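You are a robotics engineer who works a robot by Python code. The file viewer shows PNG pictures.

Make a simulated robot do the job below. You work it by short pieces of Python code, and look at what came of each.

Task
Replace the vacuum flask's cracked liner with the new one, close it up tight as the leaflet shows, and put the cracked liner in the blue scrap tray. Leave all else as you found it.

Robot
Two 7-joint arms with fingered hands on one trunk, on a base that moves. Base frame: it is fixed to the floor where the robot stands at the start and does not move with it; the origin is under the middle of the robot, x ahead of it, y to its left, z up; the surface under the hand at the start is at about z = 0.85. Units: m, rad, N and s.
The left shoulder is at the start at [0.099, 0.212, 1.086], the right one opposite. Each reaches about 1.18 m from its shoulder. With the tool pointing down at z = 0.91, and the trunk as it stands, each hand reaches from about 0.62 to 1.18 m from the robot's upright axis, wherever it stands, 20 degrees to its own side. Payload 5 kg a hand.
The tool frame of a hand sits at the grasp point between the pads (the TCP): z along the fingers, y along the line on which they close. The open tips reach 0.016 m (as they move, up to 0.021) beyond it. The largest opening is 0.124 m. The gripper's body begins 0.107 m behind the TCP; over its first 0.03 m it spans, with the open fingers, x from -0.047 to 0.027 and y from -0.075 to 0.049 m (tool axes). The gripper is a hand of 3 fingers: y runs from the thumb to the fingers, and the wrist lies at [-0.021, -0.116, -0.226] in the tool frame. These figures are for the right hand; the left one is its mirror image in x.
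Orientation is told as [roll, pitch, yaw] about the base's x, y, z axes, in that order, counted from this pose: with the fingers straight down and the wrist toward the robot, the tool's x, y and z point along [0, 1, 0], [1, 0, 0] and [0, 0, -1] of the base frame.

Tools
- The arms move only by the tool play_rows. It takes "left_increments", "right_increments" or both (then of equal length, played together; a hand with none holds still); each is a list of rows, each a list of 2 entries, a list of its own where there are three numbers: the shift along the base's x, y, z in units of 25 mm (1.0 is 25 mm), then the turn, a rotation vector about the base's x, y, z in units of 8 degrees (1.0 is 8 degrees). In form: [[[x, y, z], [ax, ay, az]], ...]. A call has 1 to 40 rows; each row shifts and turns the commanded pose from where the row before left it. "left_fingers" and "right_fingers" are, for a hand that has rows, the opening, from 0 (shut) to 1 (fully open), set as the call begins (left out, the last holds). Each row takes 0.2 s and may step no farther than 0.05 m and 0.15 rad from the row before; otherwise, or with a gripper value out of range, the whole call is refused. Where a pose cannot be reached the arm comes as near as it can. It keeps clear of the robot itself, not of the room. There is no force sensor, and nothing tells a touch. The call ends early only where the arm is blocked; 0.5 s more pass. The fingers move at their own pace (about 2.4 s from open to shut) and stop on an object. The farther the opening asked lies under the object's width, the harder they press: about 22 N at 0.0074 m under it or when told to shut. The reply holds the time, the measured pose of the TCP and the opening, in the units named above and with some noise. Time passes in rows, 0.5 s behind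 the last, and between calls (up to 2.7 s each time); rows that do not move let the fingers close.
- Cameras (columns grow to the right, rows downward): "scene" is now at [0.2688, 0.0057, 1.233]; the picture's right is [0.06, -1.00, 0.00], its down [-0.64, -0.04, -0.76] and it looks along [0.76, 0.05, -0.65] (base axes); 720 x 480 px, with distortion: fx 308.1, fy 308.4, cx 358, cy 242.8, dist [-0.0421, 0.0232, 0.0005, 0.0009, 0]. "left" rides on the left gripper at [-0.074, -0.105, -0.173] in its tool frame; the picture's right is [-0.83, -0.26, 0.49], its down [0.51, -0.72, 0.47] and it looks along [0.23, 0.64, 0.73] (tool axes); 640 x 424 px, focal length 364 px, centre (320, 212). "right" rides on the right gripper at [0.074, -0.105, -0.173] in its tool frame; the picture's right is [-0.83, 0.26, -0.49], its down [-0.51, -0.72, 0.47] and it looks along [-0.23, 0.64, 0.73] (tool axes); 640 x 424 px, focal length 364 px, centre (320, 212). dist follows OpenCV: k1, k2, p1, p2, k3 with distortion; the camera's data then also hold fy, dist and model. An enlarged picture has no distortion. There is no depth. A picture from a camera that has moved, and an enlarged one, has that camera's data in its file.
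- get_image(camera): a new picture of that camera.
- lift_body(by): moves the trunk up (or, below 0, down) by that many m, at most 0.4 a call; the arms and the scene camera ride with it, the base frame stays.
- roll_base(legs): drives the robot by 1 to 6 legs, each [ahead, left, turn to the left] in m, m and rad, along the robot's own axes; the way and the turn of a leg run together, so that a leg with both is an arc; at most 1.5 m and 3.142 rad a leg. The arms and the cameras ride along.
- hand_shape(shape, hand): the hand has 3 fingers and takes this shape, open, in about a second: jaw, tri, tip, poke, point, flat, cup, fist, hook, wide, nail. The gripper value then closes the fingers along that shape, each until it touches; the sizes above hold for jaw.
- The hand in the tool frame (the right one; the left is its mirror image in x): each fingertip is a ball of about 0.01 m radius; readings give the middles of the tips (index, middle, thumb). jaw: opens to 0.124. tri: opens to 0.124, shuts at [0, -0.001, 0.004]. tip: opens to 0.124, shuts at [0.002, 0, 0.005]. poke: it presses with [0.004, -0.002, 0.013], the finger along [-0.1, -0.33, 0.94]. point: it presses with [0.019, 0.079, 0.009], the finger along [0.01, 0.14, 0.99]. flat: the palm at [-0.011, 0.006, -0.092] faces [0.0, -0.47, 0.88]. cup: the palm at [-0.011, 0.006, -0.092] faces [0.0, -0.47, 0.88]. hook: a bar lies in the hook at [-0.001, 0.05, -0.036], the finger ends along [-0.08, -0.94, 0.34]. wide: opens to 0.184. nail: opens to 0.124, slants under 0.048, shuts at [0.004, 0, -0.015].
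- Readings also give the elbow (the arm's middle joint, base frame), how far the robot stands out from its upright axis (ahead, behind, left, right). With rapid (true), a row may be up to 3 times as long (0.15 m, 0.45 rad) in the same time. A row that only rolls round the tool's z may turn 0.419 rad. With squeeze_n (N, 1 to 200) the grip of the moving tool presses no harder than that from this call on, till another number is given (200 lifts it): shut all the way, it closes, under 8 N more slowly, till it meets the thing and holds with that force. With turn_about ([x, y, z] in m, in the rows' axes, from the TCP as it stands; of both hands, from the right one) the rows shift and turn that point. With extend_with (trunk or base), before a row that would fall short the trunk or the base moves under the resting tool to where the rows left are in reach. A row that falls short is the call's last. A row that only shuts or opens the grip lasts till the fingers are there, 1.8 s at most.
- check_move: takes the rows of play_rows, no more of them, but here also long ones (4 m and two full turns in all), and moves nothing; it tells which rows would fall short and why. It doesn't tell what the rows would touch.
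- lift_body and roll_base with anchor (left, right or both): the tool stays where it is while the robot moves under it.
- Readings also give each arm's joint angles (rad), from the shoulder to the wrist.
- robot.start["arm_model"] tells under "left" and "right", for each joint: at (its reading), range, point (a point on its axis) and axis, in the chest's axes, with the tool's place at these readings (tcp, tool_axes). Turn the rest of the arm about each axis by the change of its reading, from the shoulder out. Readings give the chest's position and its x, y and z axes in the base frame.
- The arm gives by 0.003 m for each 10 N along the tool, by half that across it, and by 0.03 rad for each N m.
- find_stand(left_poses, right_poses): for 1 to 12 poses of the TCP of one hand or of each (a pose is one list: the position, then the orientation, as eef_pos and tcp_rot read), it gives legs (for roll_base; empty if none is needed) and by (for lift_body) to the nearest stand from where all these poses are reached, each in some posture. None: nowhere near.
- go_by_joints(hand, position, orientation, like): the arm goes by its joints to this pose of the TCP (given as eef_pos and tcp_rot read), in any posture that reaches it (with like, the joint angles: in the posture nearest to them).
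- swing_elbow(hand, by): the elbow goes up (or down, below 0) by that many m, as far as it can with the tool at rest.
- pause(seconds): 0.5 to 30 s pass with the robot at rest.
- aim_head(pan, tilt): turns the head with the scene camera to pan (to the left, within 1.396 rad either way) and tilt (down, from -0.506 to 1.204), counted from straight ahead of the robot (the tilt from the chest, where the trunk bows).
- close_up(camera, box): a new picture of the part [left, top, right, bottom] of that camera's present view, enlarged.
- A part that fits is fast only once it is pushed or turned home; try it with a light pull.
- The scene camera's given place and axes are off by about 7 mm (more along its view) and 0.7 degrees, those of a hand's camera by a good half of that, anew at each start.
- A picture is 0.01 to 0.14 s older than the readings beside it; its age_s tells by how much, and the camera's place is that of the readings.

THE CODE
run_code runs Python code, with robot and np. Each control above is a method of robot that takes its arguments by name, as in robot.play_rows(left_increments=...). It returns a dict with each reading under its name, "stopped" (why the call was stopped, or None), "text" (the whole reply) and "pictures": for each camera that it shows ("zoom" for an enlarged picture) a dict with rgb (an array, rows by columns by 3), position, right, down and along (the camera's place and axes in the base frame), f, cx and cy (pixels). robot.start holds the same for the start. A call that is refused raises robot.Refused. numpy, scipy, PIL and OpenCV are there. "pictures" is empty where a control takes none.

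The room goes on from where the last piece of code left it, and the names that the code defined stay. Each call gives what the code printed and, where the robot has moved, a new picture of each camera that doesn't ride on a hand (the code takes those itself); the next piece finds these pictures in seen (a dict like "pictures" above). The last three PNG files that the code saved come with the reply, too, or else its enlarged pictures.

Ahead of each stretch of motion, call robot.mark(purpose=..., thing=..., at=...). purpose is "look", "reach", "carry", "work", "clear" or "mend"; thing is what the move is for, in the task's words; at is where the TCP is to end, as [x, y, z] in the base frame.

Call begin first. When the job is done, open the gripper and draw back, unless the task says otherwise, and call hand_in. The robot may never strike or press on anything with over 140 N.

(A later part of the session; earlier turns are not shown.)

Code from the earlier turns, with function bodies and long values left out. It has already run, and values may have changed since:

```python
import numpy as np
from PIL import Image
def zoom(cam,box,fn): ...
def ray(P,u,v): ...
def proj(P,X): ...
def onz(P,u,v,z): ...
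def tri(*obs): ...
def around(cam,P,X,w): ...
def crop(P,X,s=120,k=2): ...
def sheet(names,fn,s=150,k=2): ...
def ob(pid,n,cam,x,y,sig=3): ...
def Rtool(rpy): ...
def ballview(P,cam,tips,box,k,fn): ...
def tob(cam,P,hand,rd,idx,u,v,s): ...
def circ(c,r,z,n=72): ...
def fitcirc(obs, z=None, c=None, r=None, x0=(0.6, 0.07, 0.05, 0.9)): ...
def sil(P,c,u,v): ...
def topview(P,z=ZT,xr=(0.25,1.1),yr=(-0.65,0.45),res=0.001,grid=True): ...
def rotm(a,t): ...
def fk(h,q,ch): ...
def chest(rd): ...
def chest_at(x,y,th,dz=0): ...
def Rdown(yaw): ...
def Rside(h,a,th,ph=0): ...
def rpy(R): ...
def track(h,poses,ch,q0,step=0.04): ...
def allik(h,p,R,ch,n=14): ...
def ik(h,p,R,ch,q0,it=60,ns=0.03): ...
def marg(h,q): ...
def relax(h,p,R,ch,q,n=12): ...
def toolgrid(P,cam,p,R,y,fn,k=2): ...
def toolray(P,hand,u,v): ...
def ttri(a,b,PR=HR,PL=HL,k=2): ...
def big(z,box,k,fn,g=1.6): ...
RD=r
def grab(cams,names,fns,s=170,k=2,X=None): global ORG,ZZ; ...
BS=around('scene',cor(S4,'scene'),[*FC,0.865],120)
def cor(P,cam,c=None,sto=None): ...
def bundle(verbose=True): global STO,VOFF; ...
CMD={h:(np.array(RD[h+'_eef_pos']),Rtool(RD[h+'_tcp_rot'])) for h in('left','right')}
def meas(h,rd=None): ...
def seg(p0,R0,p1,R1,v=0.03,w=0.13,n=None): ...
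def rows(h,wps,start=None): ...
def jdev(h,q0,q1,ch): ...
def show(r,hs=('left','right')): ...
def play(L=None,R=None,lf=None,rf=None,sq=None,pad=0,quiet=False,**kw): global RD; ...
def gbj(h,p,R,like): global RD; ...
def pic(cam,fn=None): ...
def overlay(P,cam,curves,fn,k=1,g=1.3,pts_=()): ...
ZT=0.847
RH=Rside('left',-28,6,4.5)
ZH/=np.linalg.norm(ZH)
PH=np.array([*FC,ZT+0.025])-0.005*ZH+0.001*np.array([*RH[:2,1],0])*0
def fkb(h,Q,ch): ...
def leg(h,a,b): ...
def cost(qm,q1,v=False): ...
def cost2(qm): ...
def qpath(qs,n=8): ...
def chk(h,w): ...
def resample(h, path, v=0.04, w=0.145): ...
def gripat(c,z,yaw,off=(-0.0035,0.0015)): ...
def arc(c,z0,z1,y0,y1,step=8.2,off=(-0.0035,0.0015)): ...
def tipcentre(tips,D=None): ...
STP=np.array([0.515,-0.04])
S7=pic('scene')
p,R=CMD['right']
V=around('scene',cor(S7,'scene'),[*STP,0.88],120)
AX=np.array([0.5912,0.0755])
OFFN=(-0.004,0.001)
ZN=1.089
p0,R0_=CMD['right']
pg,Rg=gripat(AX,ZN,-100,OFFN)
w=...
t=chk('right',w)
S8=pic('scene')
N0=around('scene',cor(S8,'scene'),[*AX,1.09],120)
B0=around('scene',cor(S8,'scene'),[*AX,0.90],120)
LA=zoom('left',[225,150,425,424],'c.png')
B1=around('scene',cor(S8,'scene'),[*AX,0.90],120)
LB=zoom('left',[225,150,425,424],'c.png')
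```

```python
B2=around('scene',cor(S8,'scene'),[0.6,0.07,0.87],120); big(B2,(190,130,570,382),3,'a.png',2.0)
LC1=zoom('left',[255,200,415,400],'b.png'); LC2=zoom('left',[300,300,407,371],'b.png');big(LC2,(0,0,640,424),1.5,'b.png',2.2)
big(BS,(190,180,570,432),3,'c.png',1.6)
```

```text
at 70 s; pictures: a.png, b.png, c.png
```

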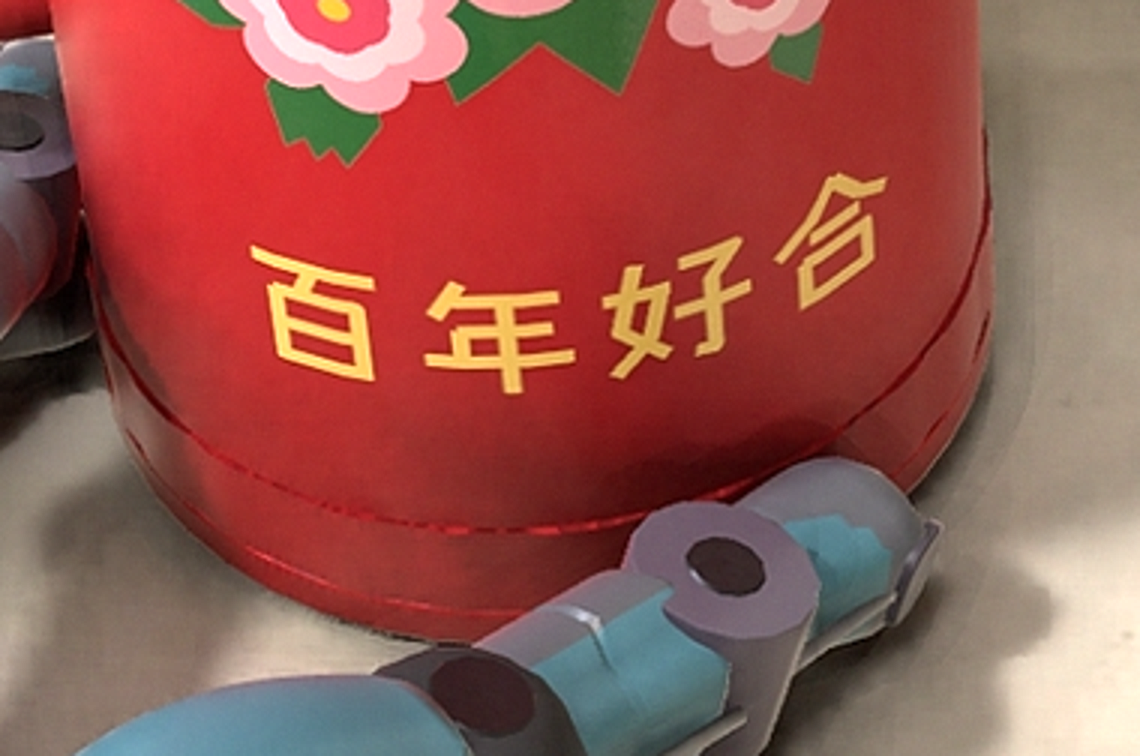

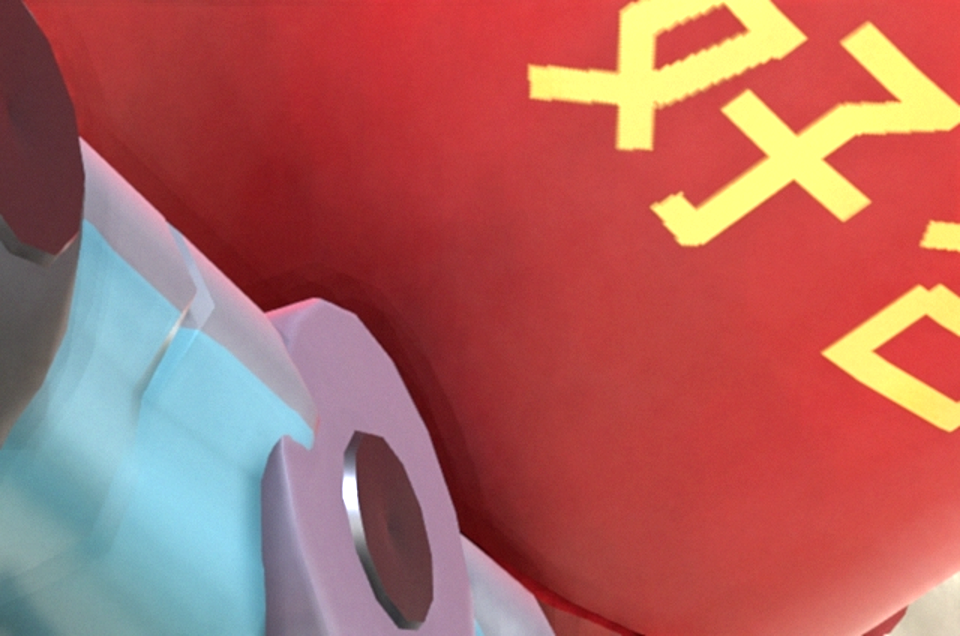

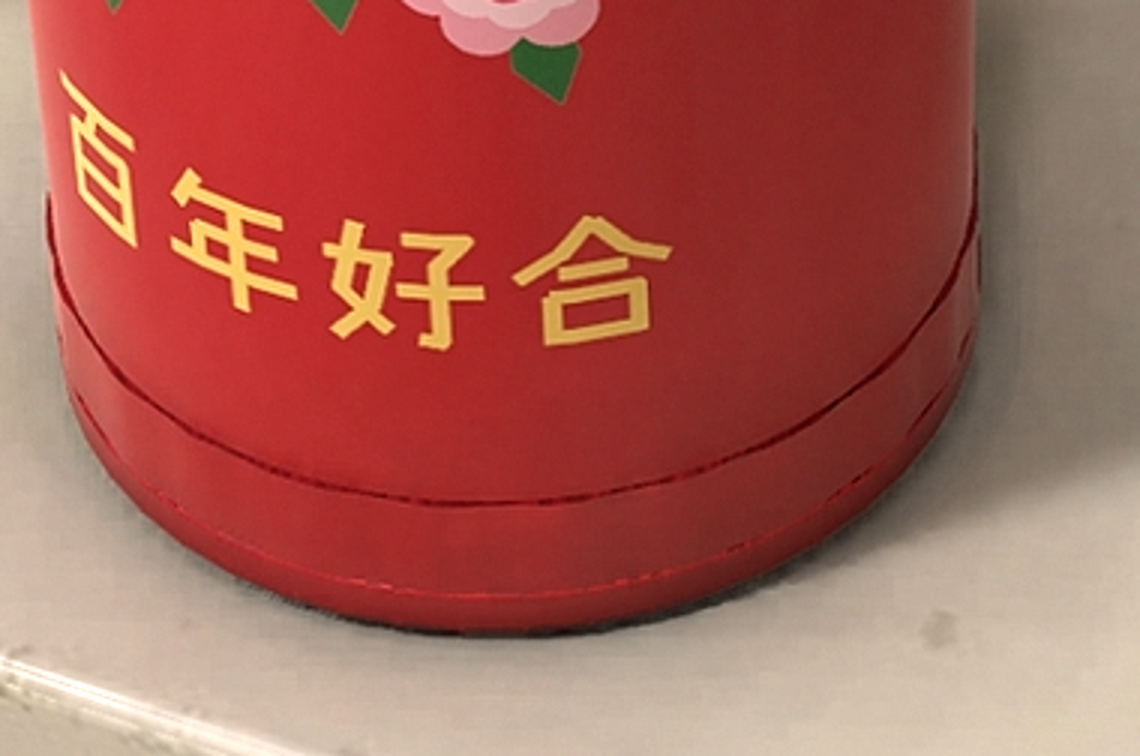

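```python
uv=proj(cor(pic('left'),'left'),ray(cor(LB,'left'),420,345)[0]+0.2*ray(cor(LB,'left'),420,345)[1])[0]; print(uv)
LC3=zoom('left',[int(uv[0]-50),int(uv[1]-38),int(uv[0]+57),int(uv[1]+33)],'a.png'); big(LC3,(120,80,520,380),3,'a.png',2.2)
uv=proj(cor(pic('left'),'left'),ray(cor(LB,'left'),255,135)[0]+0.2*ray(cor(LB,'left'),255,135)[1])[0]; print(uv)
LC4=zoom('left',[int(uv[0]-50),int(uv[1]-38),int(uv[0]+57),int(uv[1]+33)],'b.png'); big(LC4,(120,30,520,330),3,'b.png',2.5)
print(RD['chest position'],RD['chest axes'][0],RD['robot x, y, heading'])
print(fk('left',np.array(RD['left_joint angles']),chest(RD))[0],fk('left',np.array([0.759, 0.391, -0.632, 2.016, -0.812, -0.991, 2.567]),chest(RD))[0])
B2c=cor(B2,'scene'); print(fitcirc([(B2c,[(190+x/3,130+y/3) for x,y in [(100,330),(160,410),(260,480),(400,525),(520,530),(640,517),(840,432),(930,345),(985,240)]])],z=0.871))
```

```text
[389.5993 372.9767]
[282.9708 237.2677]
[-0.1245, 0.0003, 1.1875] [0.8537, -0.002, -0.5208] [-0.1901, 0.0015, -0.003]
[0.5841 0.0843 0.8721] [0.5854 0.0807 0.871 ]
(array([0.616 , 0.0709]), np.float64(0.05731766907649831), 0.871, np.float64(0.0010442843296203513))
at 70 s; pictures: a.png, b.png
```

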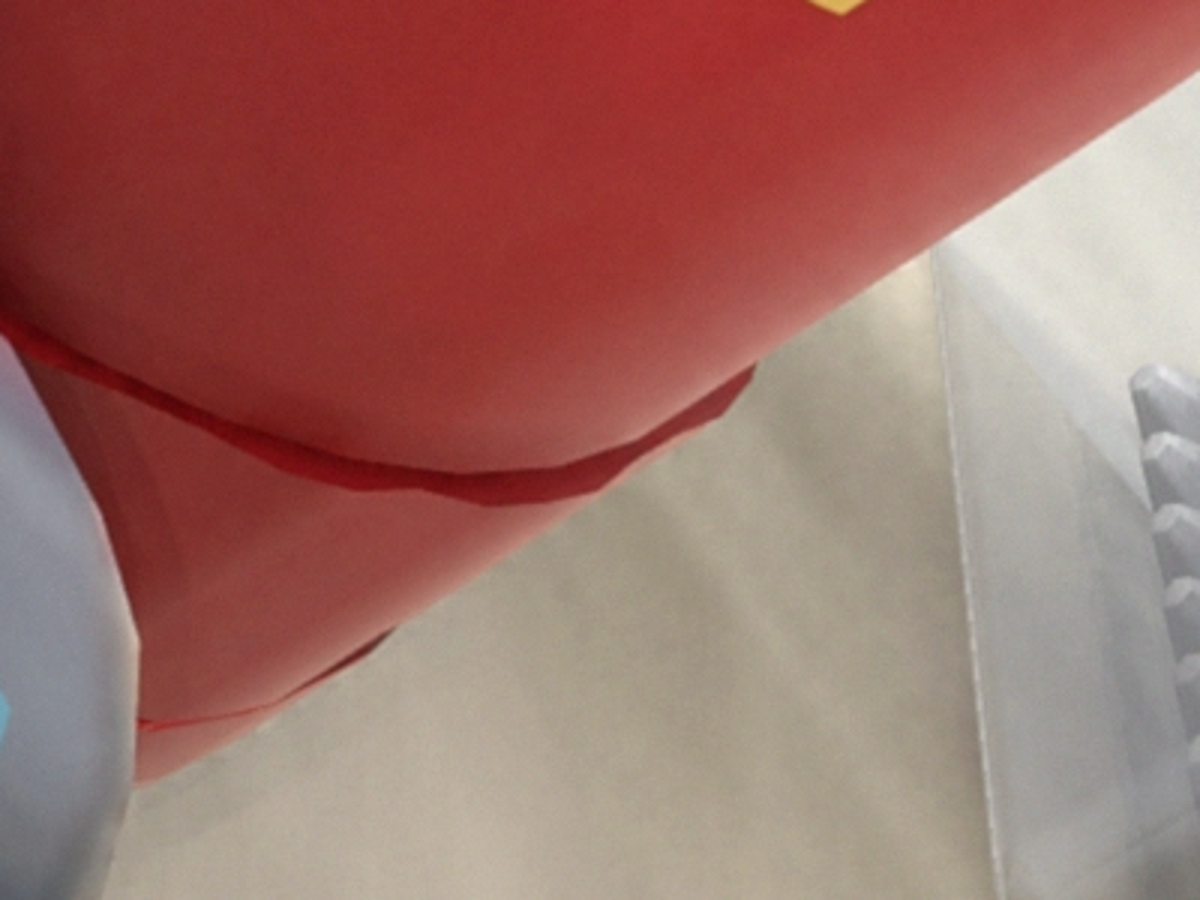

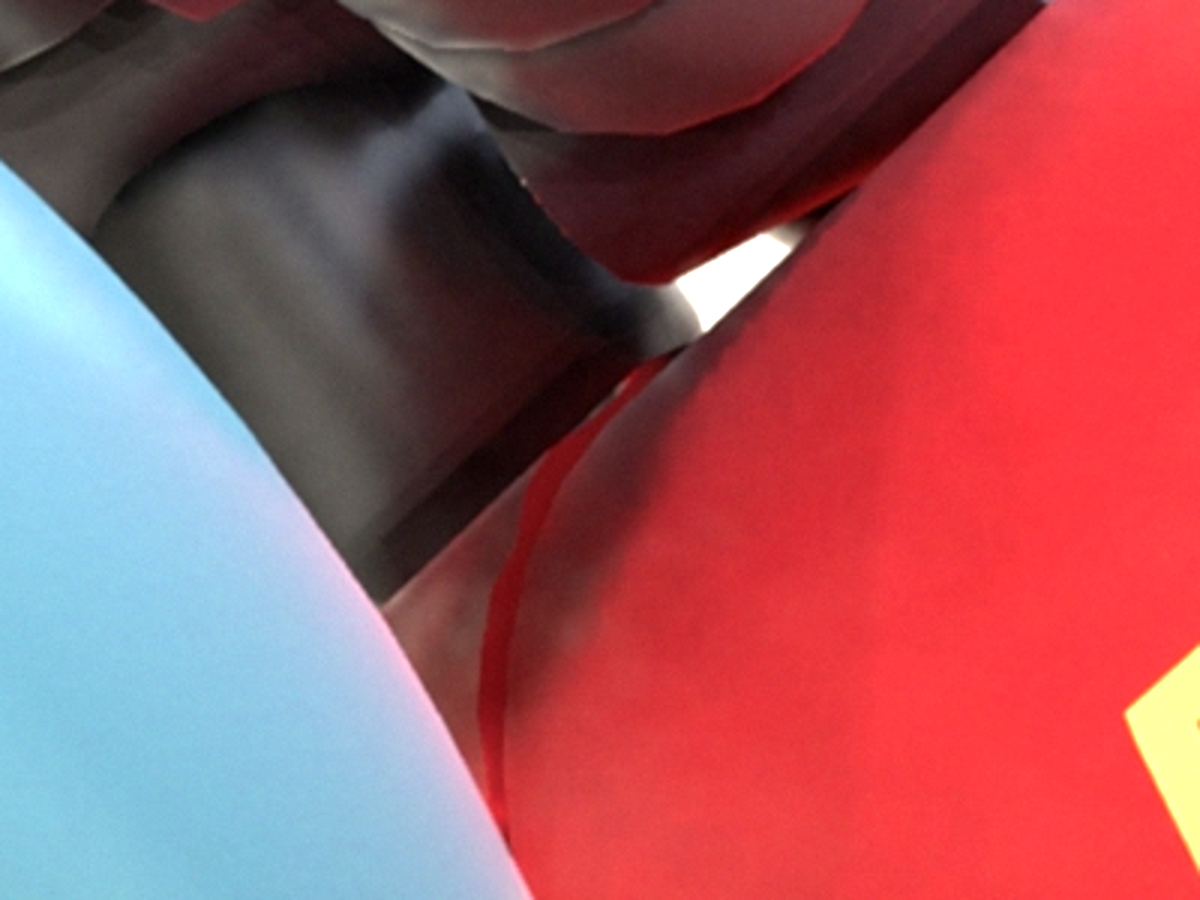

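```python
robot.mark(purpose='mend',thing='vacuum flask',at=[float(x) for x in CMD['right'][0]])
play(L=[(PH,RH)],lf=0.76,pad=1); show(RD,['right'])
S8=pic('scene'); B3=around('scene',cor(S8,'scene'),[0.6,0.07,0.88],120); N3=around('scene',cor(S8,'scene'),[*AX,1.09],120)
overlay(B3,'scene',[circ(AX,0.058,ZT+0.022)],'a.png',k=1.5); overlay(N3,'scene',[circ(AX,0.028,1.095)],'b.png',k=1.5)
```

```text
left pos [0.5869 0.0803 0.8714] d(mm) [-1.7  0.4 -0.6] drot(deg) [0. 0. 0.] open 0.1396 q [0.764, 0.394, -0.637, 2.018, -0.81, -0.998, 2.571] tips [[-0.0092, 0.0798, -0.0011], [0.0162, 0.0802, 0.0009], [0.0, -0.0802, -0.0023]]
t 71.1 stopped None
right pos [0.5946 0.0773 1.0881] d(mm) [ 0.4 -1.1 -1.3] drot(deg) [0.1 0.1 0.2] open 0.0481 q [2.62, 0.089, -1.962, 1.428, 1.62, -1.745, 2.231] tips [[0.0093, 0.0332, 0.0048], [-0.0151, 0.0337, 0.0048], [-0.0037, -0.0377, 0.0026]]
t 71.1 stopped None
at 71 s; pictures: scene, a.png, b.png
```

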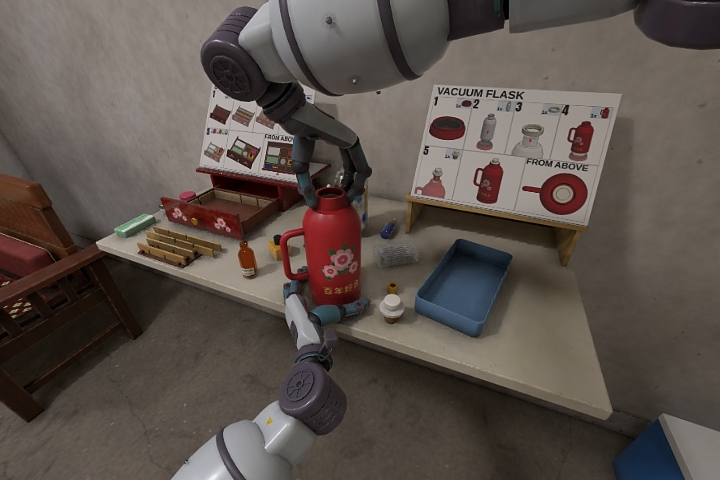

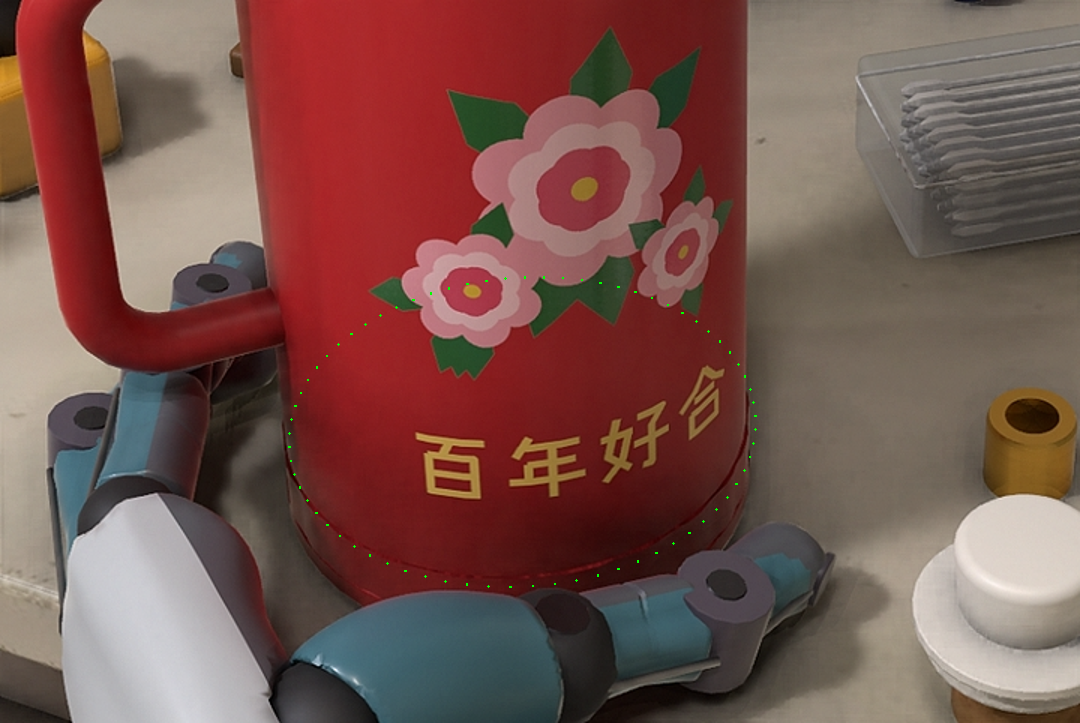

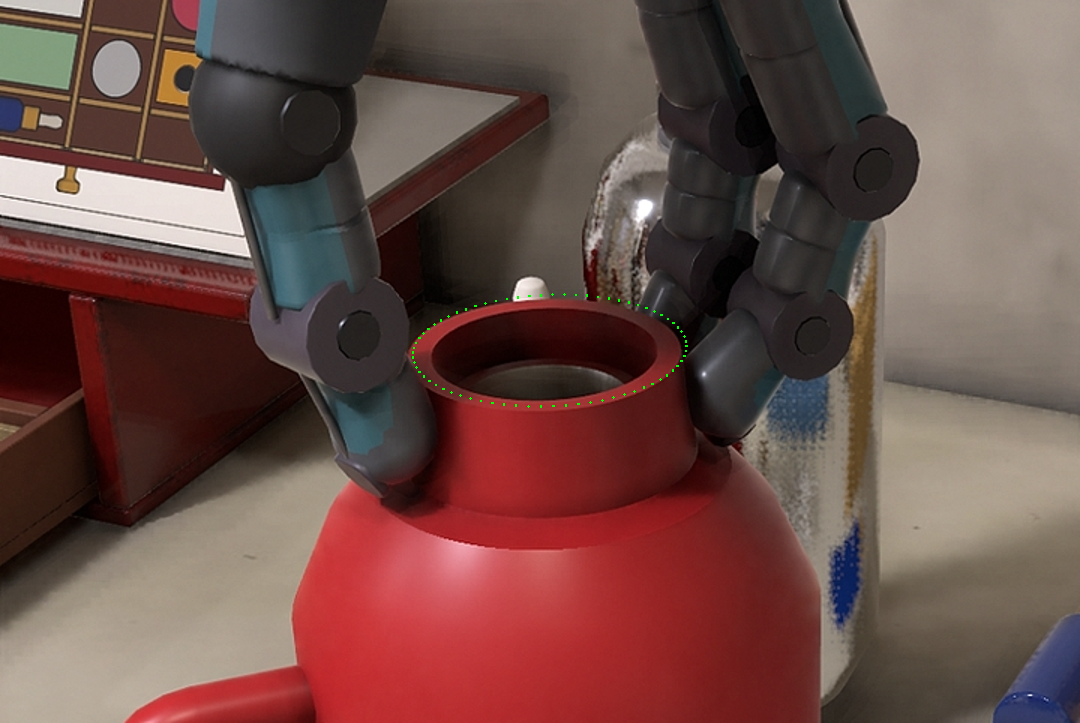

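```python
PH2=PH+0.004*ZH+[0,0,-0.0005]
robot.mark(purpose='mend',thing='base of the vacuum flask',at=[float(x) for x in PH2])
play(L=[(PH2,RH)],lf=0.0,sq=200,pad=3)
robot.mark(purpose='work',thing='shell of the vacuum flask',at=[float(x) for x in gripat(AX,ZN,140,OFFN)[0]])
play(R=[(*gripat(AX,ZN-0.010,-60,OFFN),dict(n=4))]); show(RD,['left'])
B4=around('scene',cor(S8,'scene'),[0.6,0.07,0.88],120); N4=around('scene',cor(S8,'scene'),[*AX,1.09],120)
overlay(B4,'scene',[circ(AX,0.058,ZT+0.022)],'a.png',k=1.5); overlay(N4,'scene',[circ(AX,0.028,1.095)],'b.png',k=1.5); LA=zoom('left',[225,150,425,424],'c.png')
```

```text
left pos [0.5907 0.0782 0.8698] d(mm) [-1.4  0.1 -1.7] drot(deg) [0. 0. 0.] open 0.1182 q [0.771, 0.389, -0.637, 2.007, -0.81, -0.995, 2.569] tips [[-0.0096, 0.0741, 0.0035], [0.0163, 0.0653, 0.0045], [-0.0002, -0.0721, 0.0025]]
t 72.5 stopped None
right pos [0.5928 0.0777 1.0889] d(mm) [-1.4 -0.7  9.9] drot(deg) [ 0.2 -0.3  0.1] open 0.0486 q [2.616, 0.091, -1.96, 1.435, 1.611, -1.744, 2.241] tips [[0.0092, 0.0347, 0.0043], [-0.0162, 0.032, 0.0048], [0.0, -0.0353, 0.0033]]
t 73.8 stopped None
left pos [0.5901 0.0794 0.8724] d(mm) [-2.   1.3  0.9] drot(deg) [-0.1 -0.  -0.2] open 0.1145 q [0.77, 0.389, -0.637, 2.007, -0.808, -0.991, 2.573] tips [[-0.0066, 0.0707, 0.0035], [0.0154, 0.0637, 0.0049], [0.0001, -0.0681, 0.0039]]
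t 73.8 stopped None
at 74 s; pictures: scene, a.png, b.png, c.png
```

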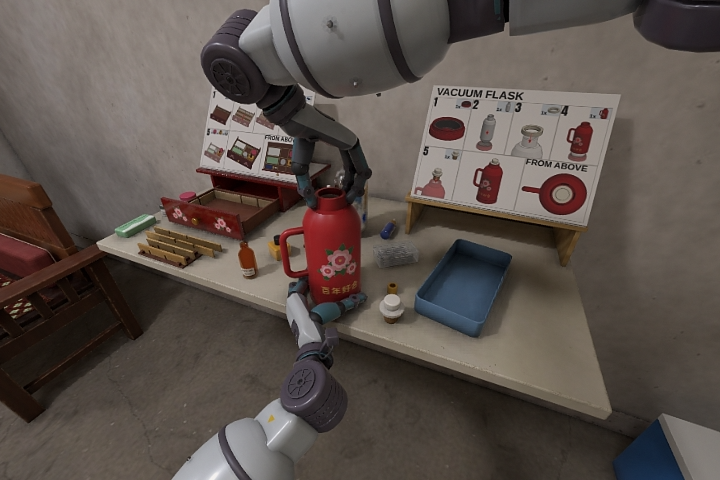

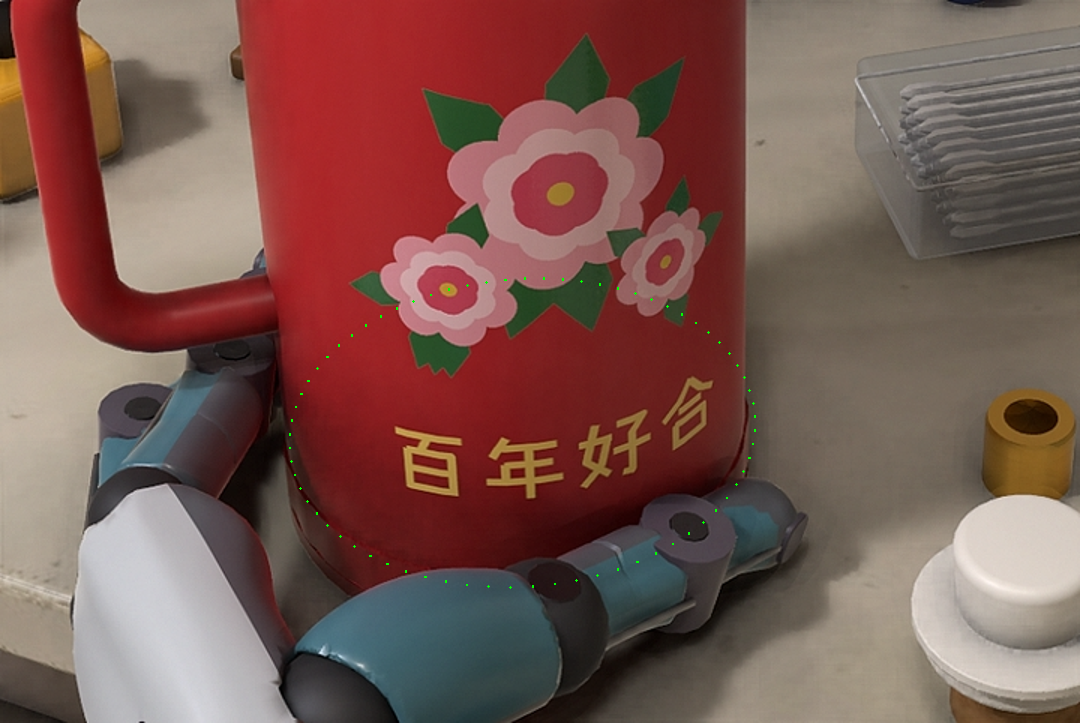

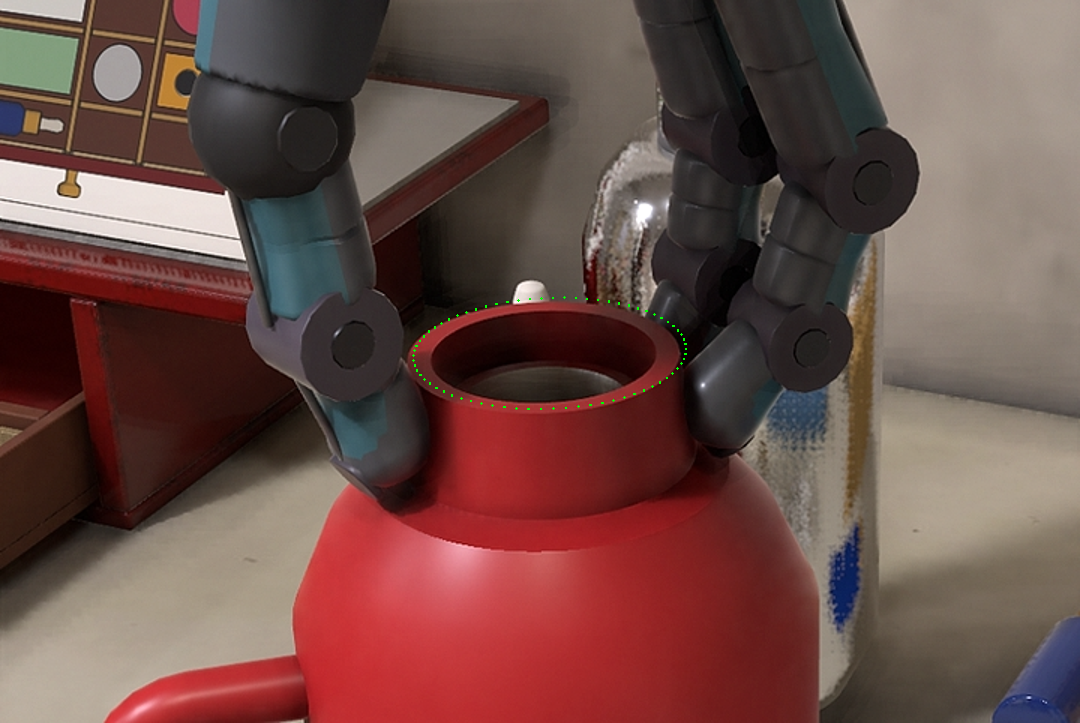

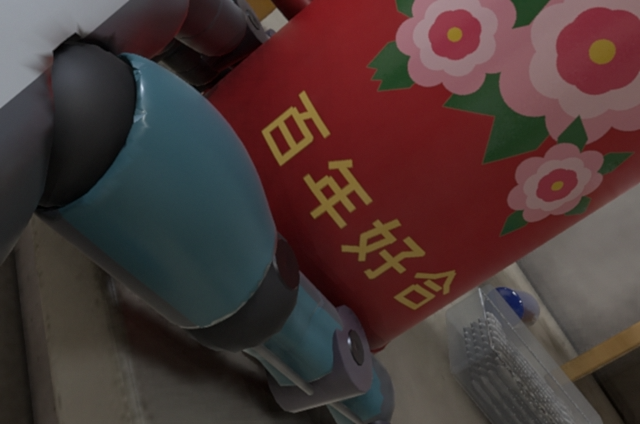

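```python
play(R=arc(AX,ZN-0.010,ZN-0.010,-60,-35,step=4,off=OFFN)); show(RD,['left'])
B5=around('scene',cor(S8,'scene'),[0.6,0.07,0.88],120)
Image.fromarray(np.clip(np.concatenate([B4['rgb'],B5['rgb']],1)*1.4,0,255).astype(np.uint8)).save('a.png')
big(B5,(170,260,370,440),5,'b.png',2.4); big(B4,(170,260,370,440),5,'c.png',2.4)
```

```text
right pos [0.5937 0.0757 1.0871] d(mm) [ 1.  -3.7  8.1] drot(deg) [ 0.  -0.7 -1.6] open 0.0491 q [2.613, 0.199, -1.918, 1.588, 1.443, -1.574, 1.957] tips [[0.008, 0.037, 0.0044], [-0.0167, 0.0309, 0.0036], [0.0113, -0.0338, 0.0028]]
t 75.7 stopped None
left pos [0.5901 0.0809 0.8732] d(mm) [-2.   2.8  1.7] drot(deg) [-0.6 -0.3  1.2] open 0.1144 q [0.766, 0.377, -0.634, 2.002, -0.831, -1.007, 2.581] tips [[-0.0079, 0.0678, 0.0045], [0.0155, 0.0627, 0.0051], [0.0, -0.0671, 0.0042]]
t 75.7 stopped None
at 76 s; pictures: scene, a.png, b.png, c.png
```

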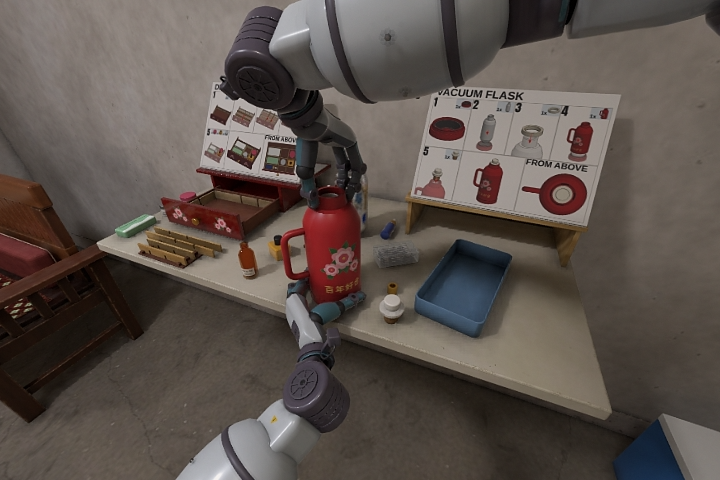

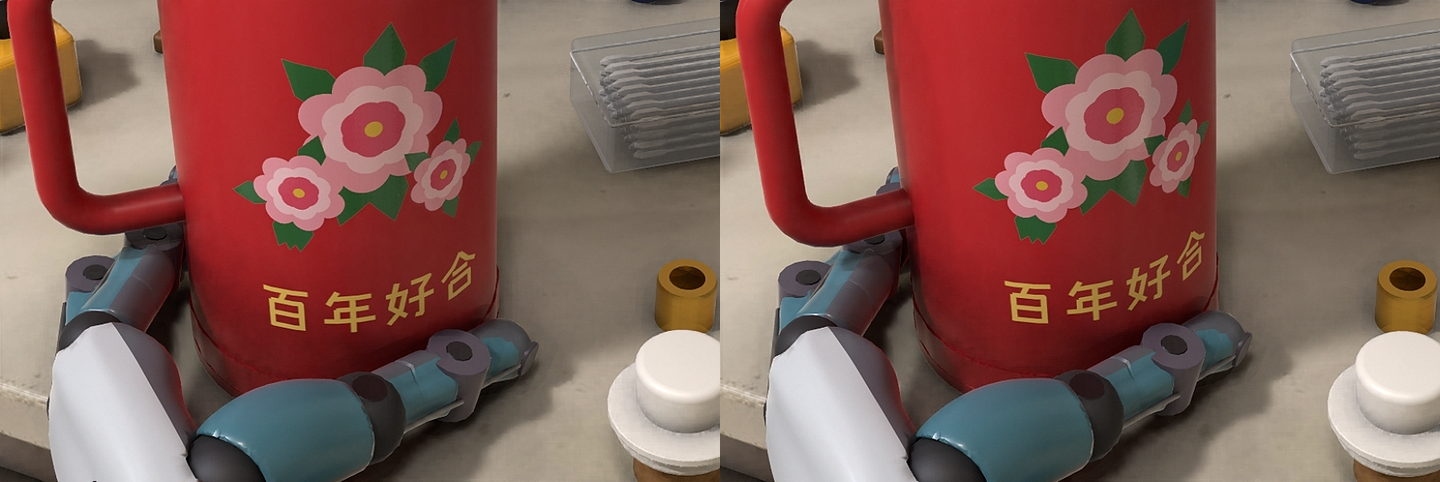

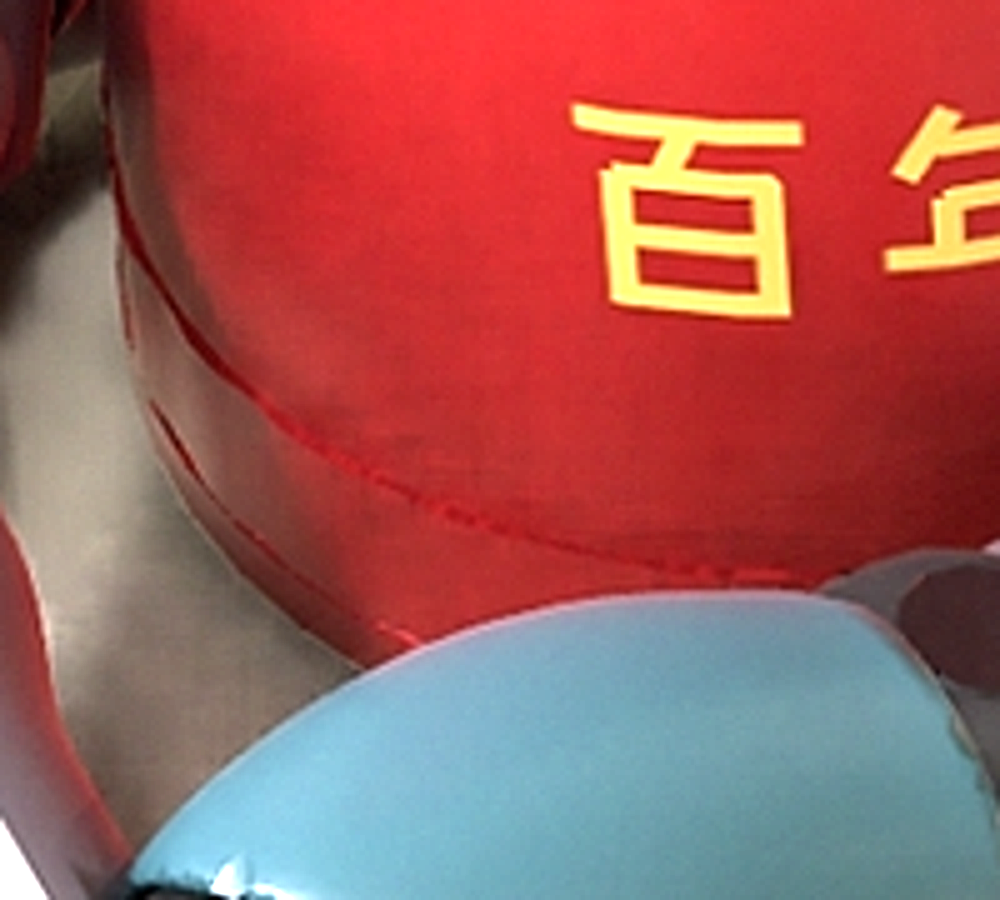

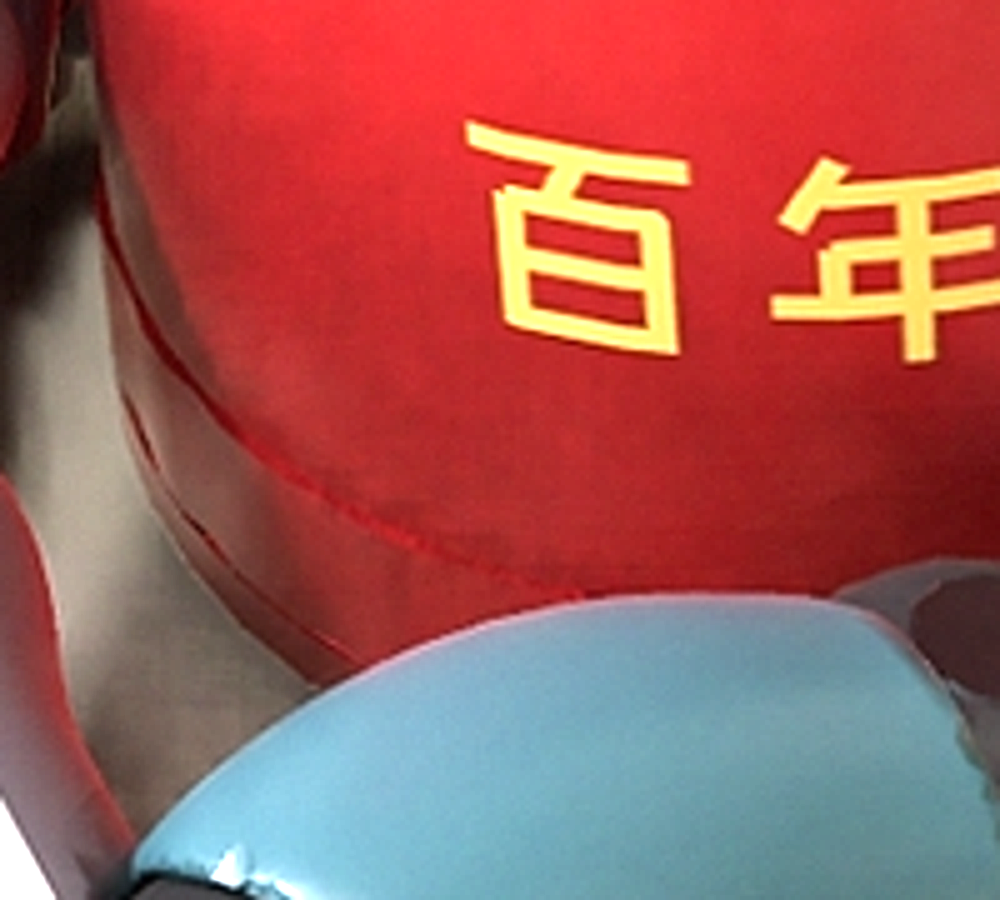

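```python
RH=Rside('left',-28,6,7.5); PH=np.array([0.593,0.0765,ZT+0.0215])-0.002*ZH
robot.mark(purpose='mend',thing='shell of the vacuum flask',at=[*map(float,AX),1.04])
play(R=[(*gripat(AX,ZN,-50,OFFN),dict(n=3))],quiet=True)
pg,Rg=gripat(AX,ZN,-100,OFFN)
play(L=[(*CMD['left'],dict(n=3)),(PH,RH,dict(n=3))],R=[(*CMD['right'],dict(n=2)),(pg,Rg,dict(w=0.147))],lf=0.73,rf=1.0)
play(L=[(PH,RH)],lf=0.0,pad=3)
S8=pic('scene'); B6=around('scene',cor(S8,'scene'),[0.6,0.07,0.88],120); N6=around('scene',cor(S8,'scene'),[*AX,1.07],120)
overlay(B6,'scene',[circ(AX,0.058,ZT+0.022)],'a.png',k=1.5); overlay(N6,'scene',[circ(AX,0.028,1.095)],'b.png',k=1.5)
R4=pic('right'); overlay(R4,'right',[circ(AX,0.028,1.095),circ(AX,0.039,1.069),circ(AX,0.057,1.037)],'c.png',k=1.5)
```

```text
left pos [0.5894 0.0772 0.8688] d(mm) [-1.8 -0.2  0.3] drot(deg) [-0.2  0.   0.1] open 0.1334 q [0.766, 0.394, -0.648, 1.995, -0.855, -0.977, 2.571] tips [[-0.0087, 0.0763, 0.0004], [0.0162, 0.0768, 0.0029], [-0.0011, -0.0778, -0.0006]]
right pos [0.5961 0.0769 1.0901] d(mm) [0.8 1.1 1.1] drot(deg) [ 0.1  0.1 -0.2] open 0.1227 q [2.546, -0.04, -1.984, 1.101, 1.897, -2.014, 2.712] tips [[0.0089, 0.0709, 0.0041], [-0.0163, 0.072, 0.0048], [0.0001, -0.0731, 0.0016]]
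t 81.1 stopped None
left pos [0.5892 0.0769 0.869 ] d(mm) [-2.  -0.5  0.5] drot(deg) [-0.1 -0.   0.1] open 0.1108 q [0.766, 0.394, -0.648, 1.993, -0.86, -0.977, 2.571] tips [[-0.0082, 0.0663, 0.0052], [0.0163, 0.0644, 0.0049], [-0.0007, -0.0641, 0.004]]
t 82.9 stopped None
at 83 s; pictures: scene, a.png, b.png, c.png
```

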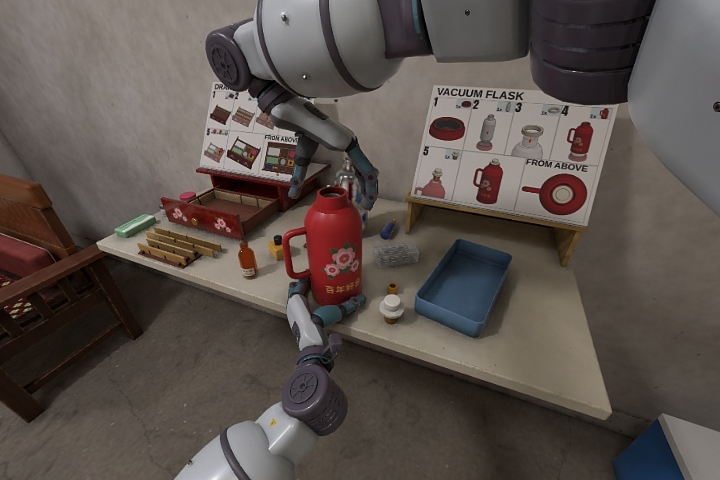

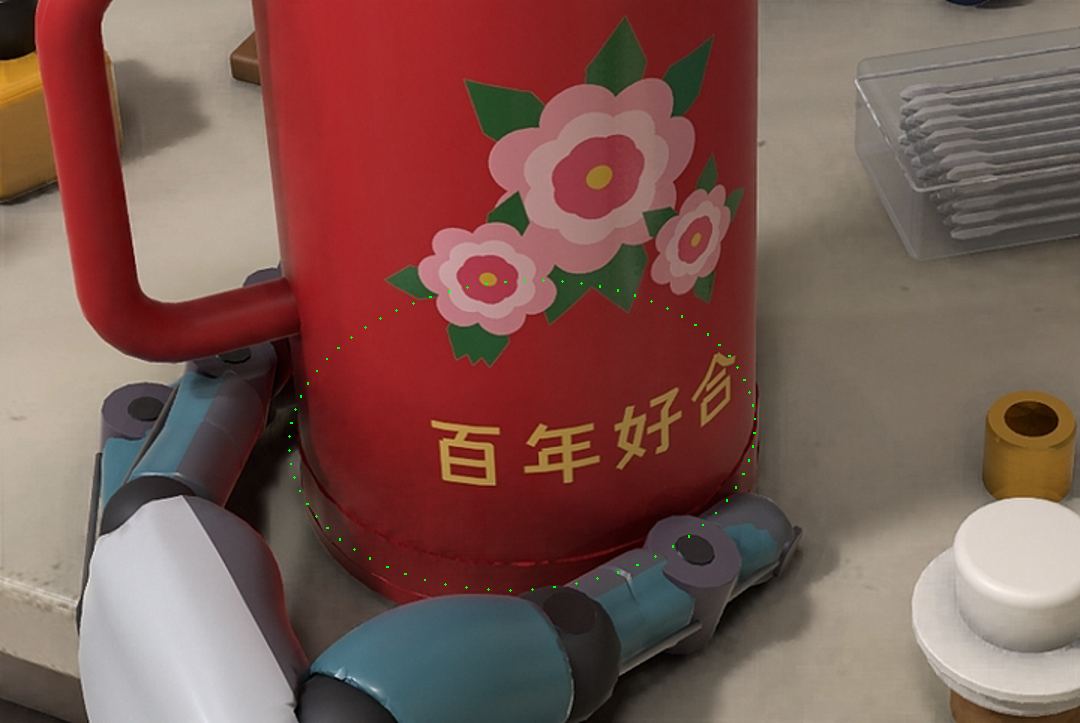

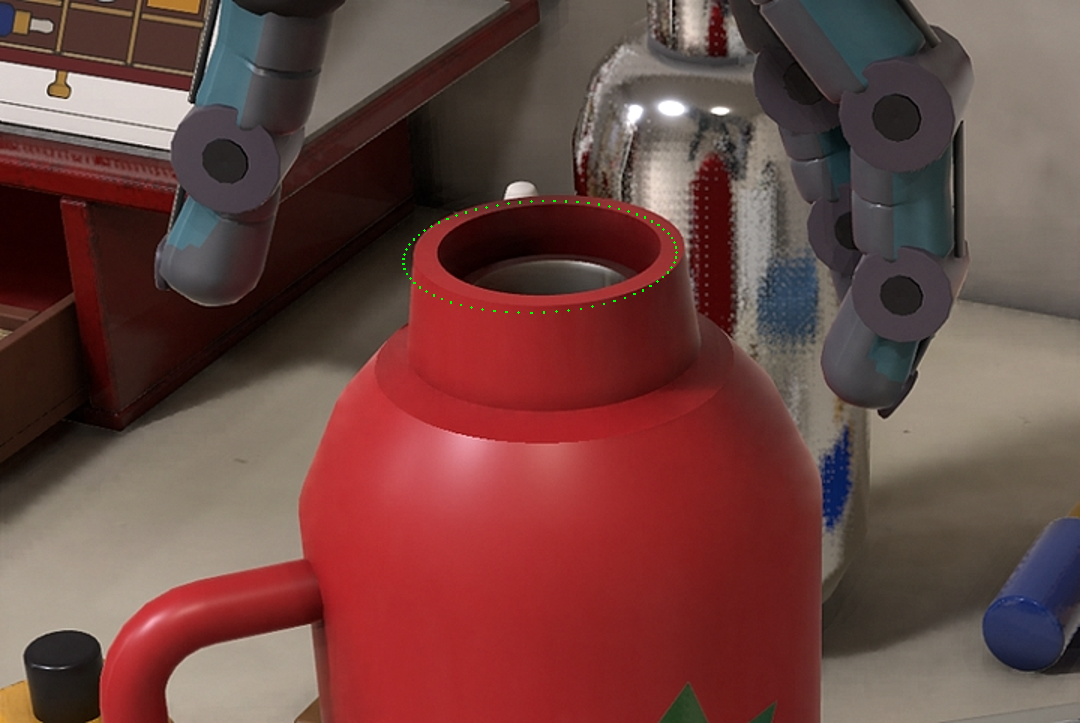

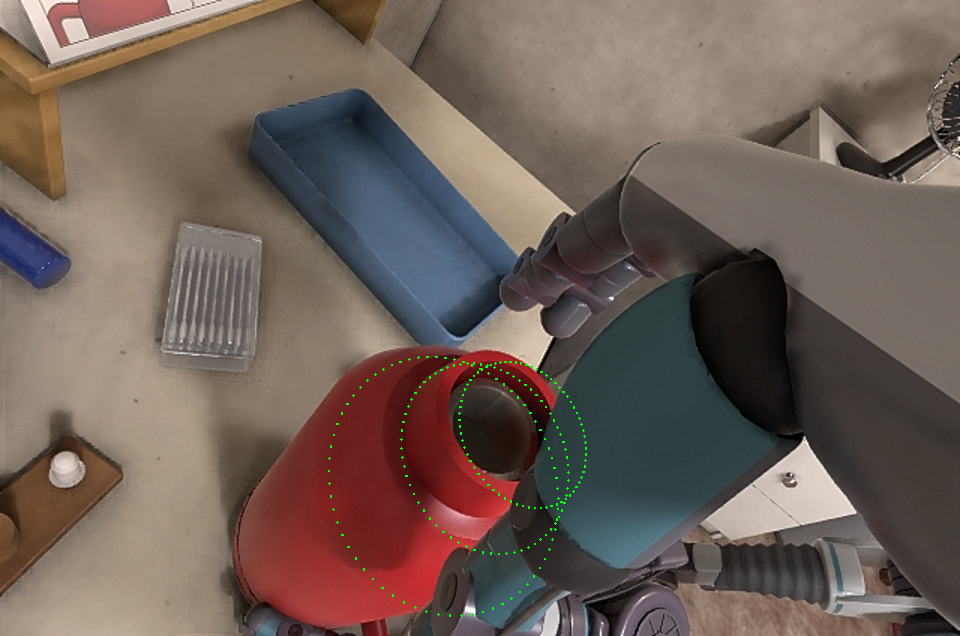

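```python
K=around('right',cor(R4,'right'),[0.6,0.074,1.095],130); Image.fromarray(K['rgb']).save('a.png'); Kr=K
N6c=cor(N6,'scene'); nin=[(x/1.5,y/1.5) for x,y in [(439,257),(470,222),(550,203),(630,215),(662,243),(630,278),(550,295),(470,284)]]
print(fitcirc([(N6c,nin)],z=1.095))
print(fitcirc([(cor(B6,'scene'),[(x/1.5,y/1.5) for x,y in [(302,455),(330,503),(400,546),(490,565),(580,560),(715,500),(750,450)]])],z=0.8695))
for n,(u,v) in dict(a=(300,505),b=(821,490),c=(345,405),d=(778,395),e=(376,365),f=(733,345)).items(): print(n,sil(N6c,[0.599,0.0735],u/1.5,v/1.5))
```

```text
(array([0.5943, 0.0735]), np.float64(0.02300867132848653), 1.095, np.float64(0.0005842901955089089))
(array([0.5988, 0.0743]), np.float64(0.058559784938572224), 0.8695, np.float64(0.00048387771373883254))
a (0.0578, 1.0382)
b (-0.056, 1.0358)
c (0.0461, 1.0606)
d (-0.0466, 1.0585)
e (0.0388, 1.0691)
f (-0.0371, 1.0701)
at 83 s; pictures: a.png
```

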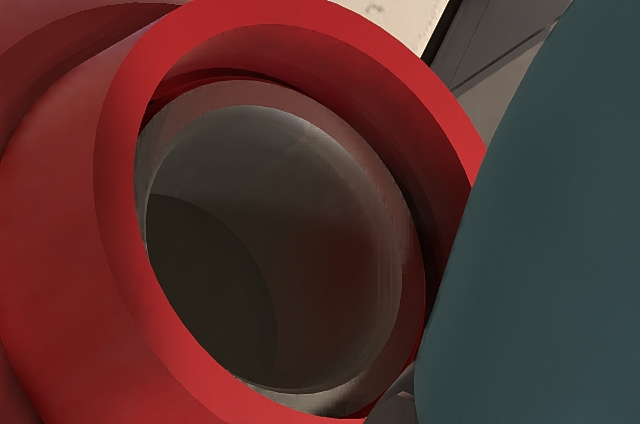

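```python
rin=[(200,33),(250,24),(320,45),(390,95),(440,150),(465,195),(160,80),(138,140),(137,200),(160,285),(210,350),(270,398),(330,418)]
print(fitcirc([(cor(Kr,'right'),rin)],z=1.095),fitcirc([(cor(Kr,'right'),rin),(N6c,nin)],x0=(.6,.07,.023,1.095)))
```

```text
(array([0.6015, 0.0743]), np.float64(0.02221221090420556), 1.095, np.float64(0.001317055147065805)) (array([0.5998, 0.0735]), np.float64(0.02290883408605248), np.float64(1.092642982061874), np.float64(0.001657698171423281))
at 83 s; pictures: none, as the robot has not moved
```

```python
AX=np.array([0.5995,0.074]); OFFB=(-0.0035,0.0005); ZB_=1.038
pg,Rg=gripat(AX,ZB_,-100,OFFB)
robot.mark(purpose='reach',thing='shell of the vacuum flask',at=[float(x) for x in pg])
play(R=[(pg+[0,0,0.03],Rg,dict(v=0.012)),(pg,Rg,dict(v=0.01))])
play(R=[(pg,Rg,dict(n=3)),(pg-[0,0,0.007],Rg,dict(n=3))],rf=0.0,pad=1); show(RD,['left'])
S8=pic('scene'); B7=around('scene',cor(S8,'scene'),[0.6,0.07,0.88],120); N7=around('scene',cor(S8,'scene'),[*AX,1.06],120)
Image.fromarray(np.clip(np.concatenate([N7['rgb'],B7['rgb']],1)*1.4,0,255).astype(np.uint8)).save('a.png')
```

```text
right pos [0.6037 0.0735 1.0376] d(mm) [ 0.7 -0.4 -0.4] drot(deg) [-0.   0.1 -0.2] open 0.1227 q [2.456, -0.031, -1.96, 1.107, 1.819, -1.993, 2.737] tips [[0.0089, 0.0709, 0.0041], [-0.0163, 0.072, 0.0048], [0.0001, -0.0731, 0.0016]]
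t 84.3 stopped None
right pos [0.6022 0.0727 1.0374] d(mm) [-0.8 -1.2  6.4] drot(deg) [0.2 0.  0.1] open 0.1061 q [2.454, -0.028, -1.957, 1.112, 1.815, -1.99, 2.74] tips [[0.0097, 0.0616, 0.0045], [-0.0156, 0.0623, 0.0052], [0.0002, -0.0625, 0.0042]]
t 86.8 stopped None
left pos [0.5892 0.0772 0.8683] d(mm) [-2.  -0.2 -0.2] drot(deg) [-0.1  0.1  0. ] open 0.1103 q [0.763, 0.394, -0.649, 1.99, -0.862, -0.974, 2.576] tips [[-0.0082, 0.0663, 0.0052], [0.0151, 0.0642, 0.0046], [-0.0007, -0.0641, 0.004]]
t 86.8 stopped None
at 87 s; pictures: scene, a.png
```

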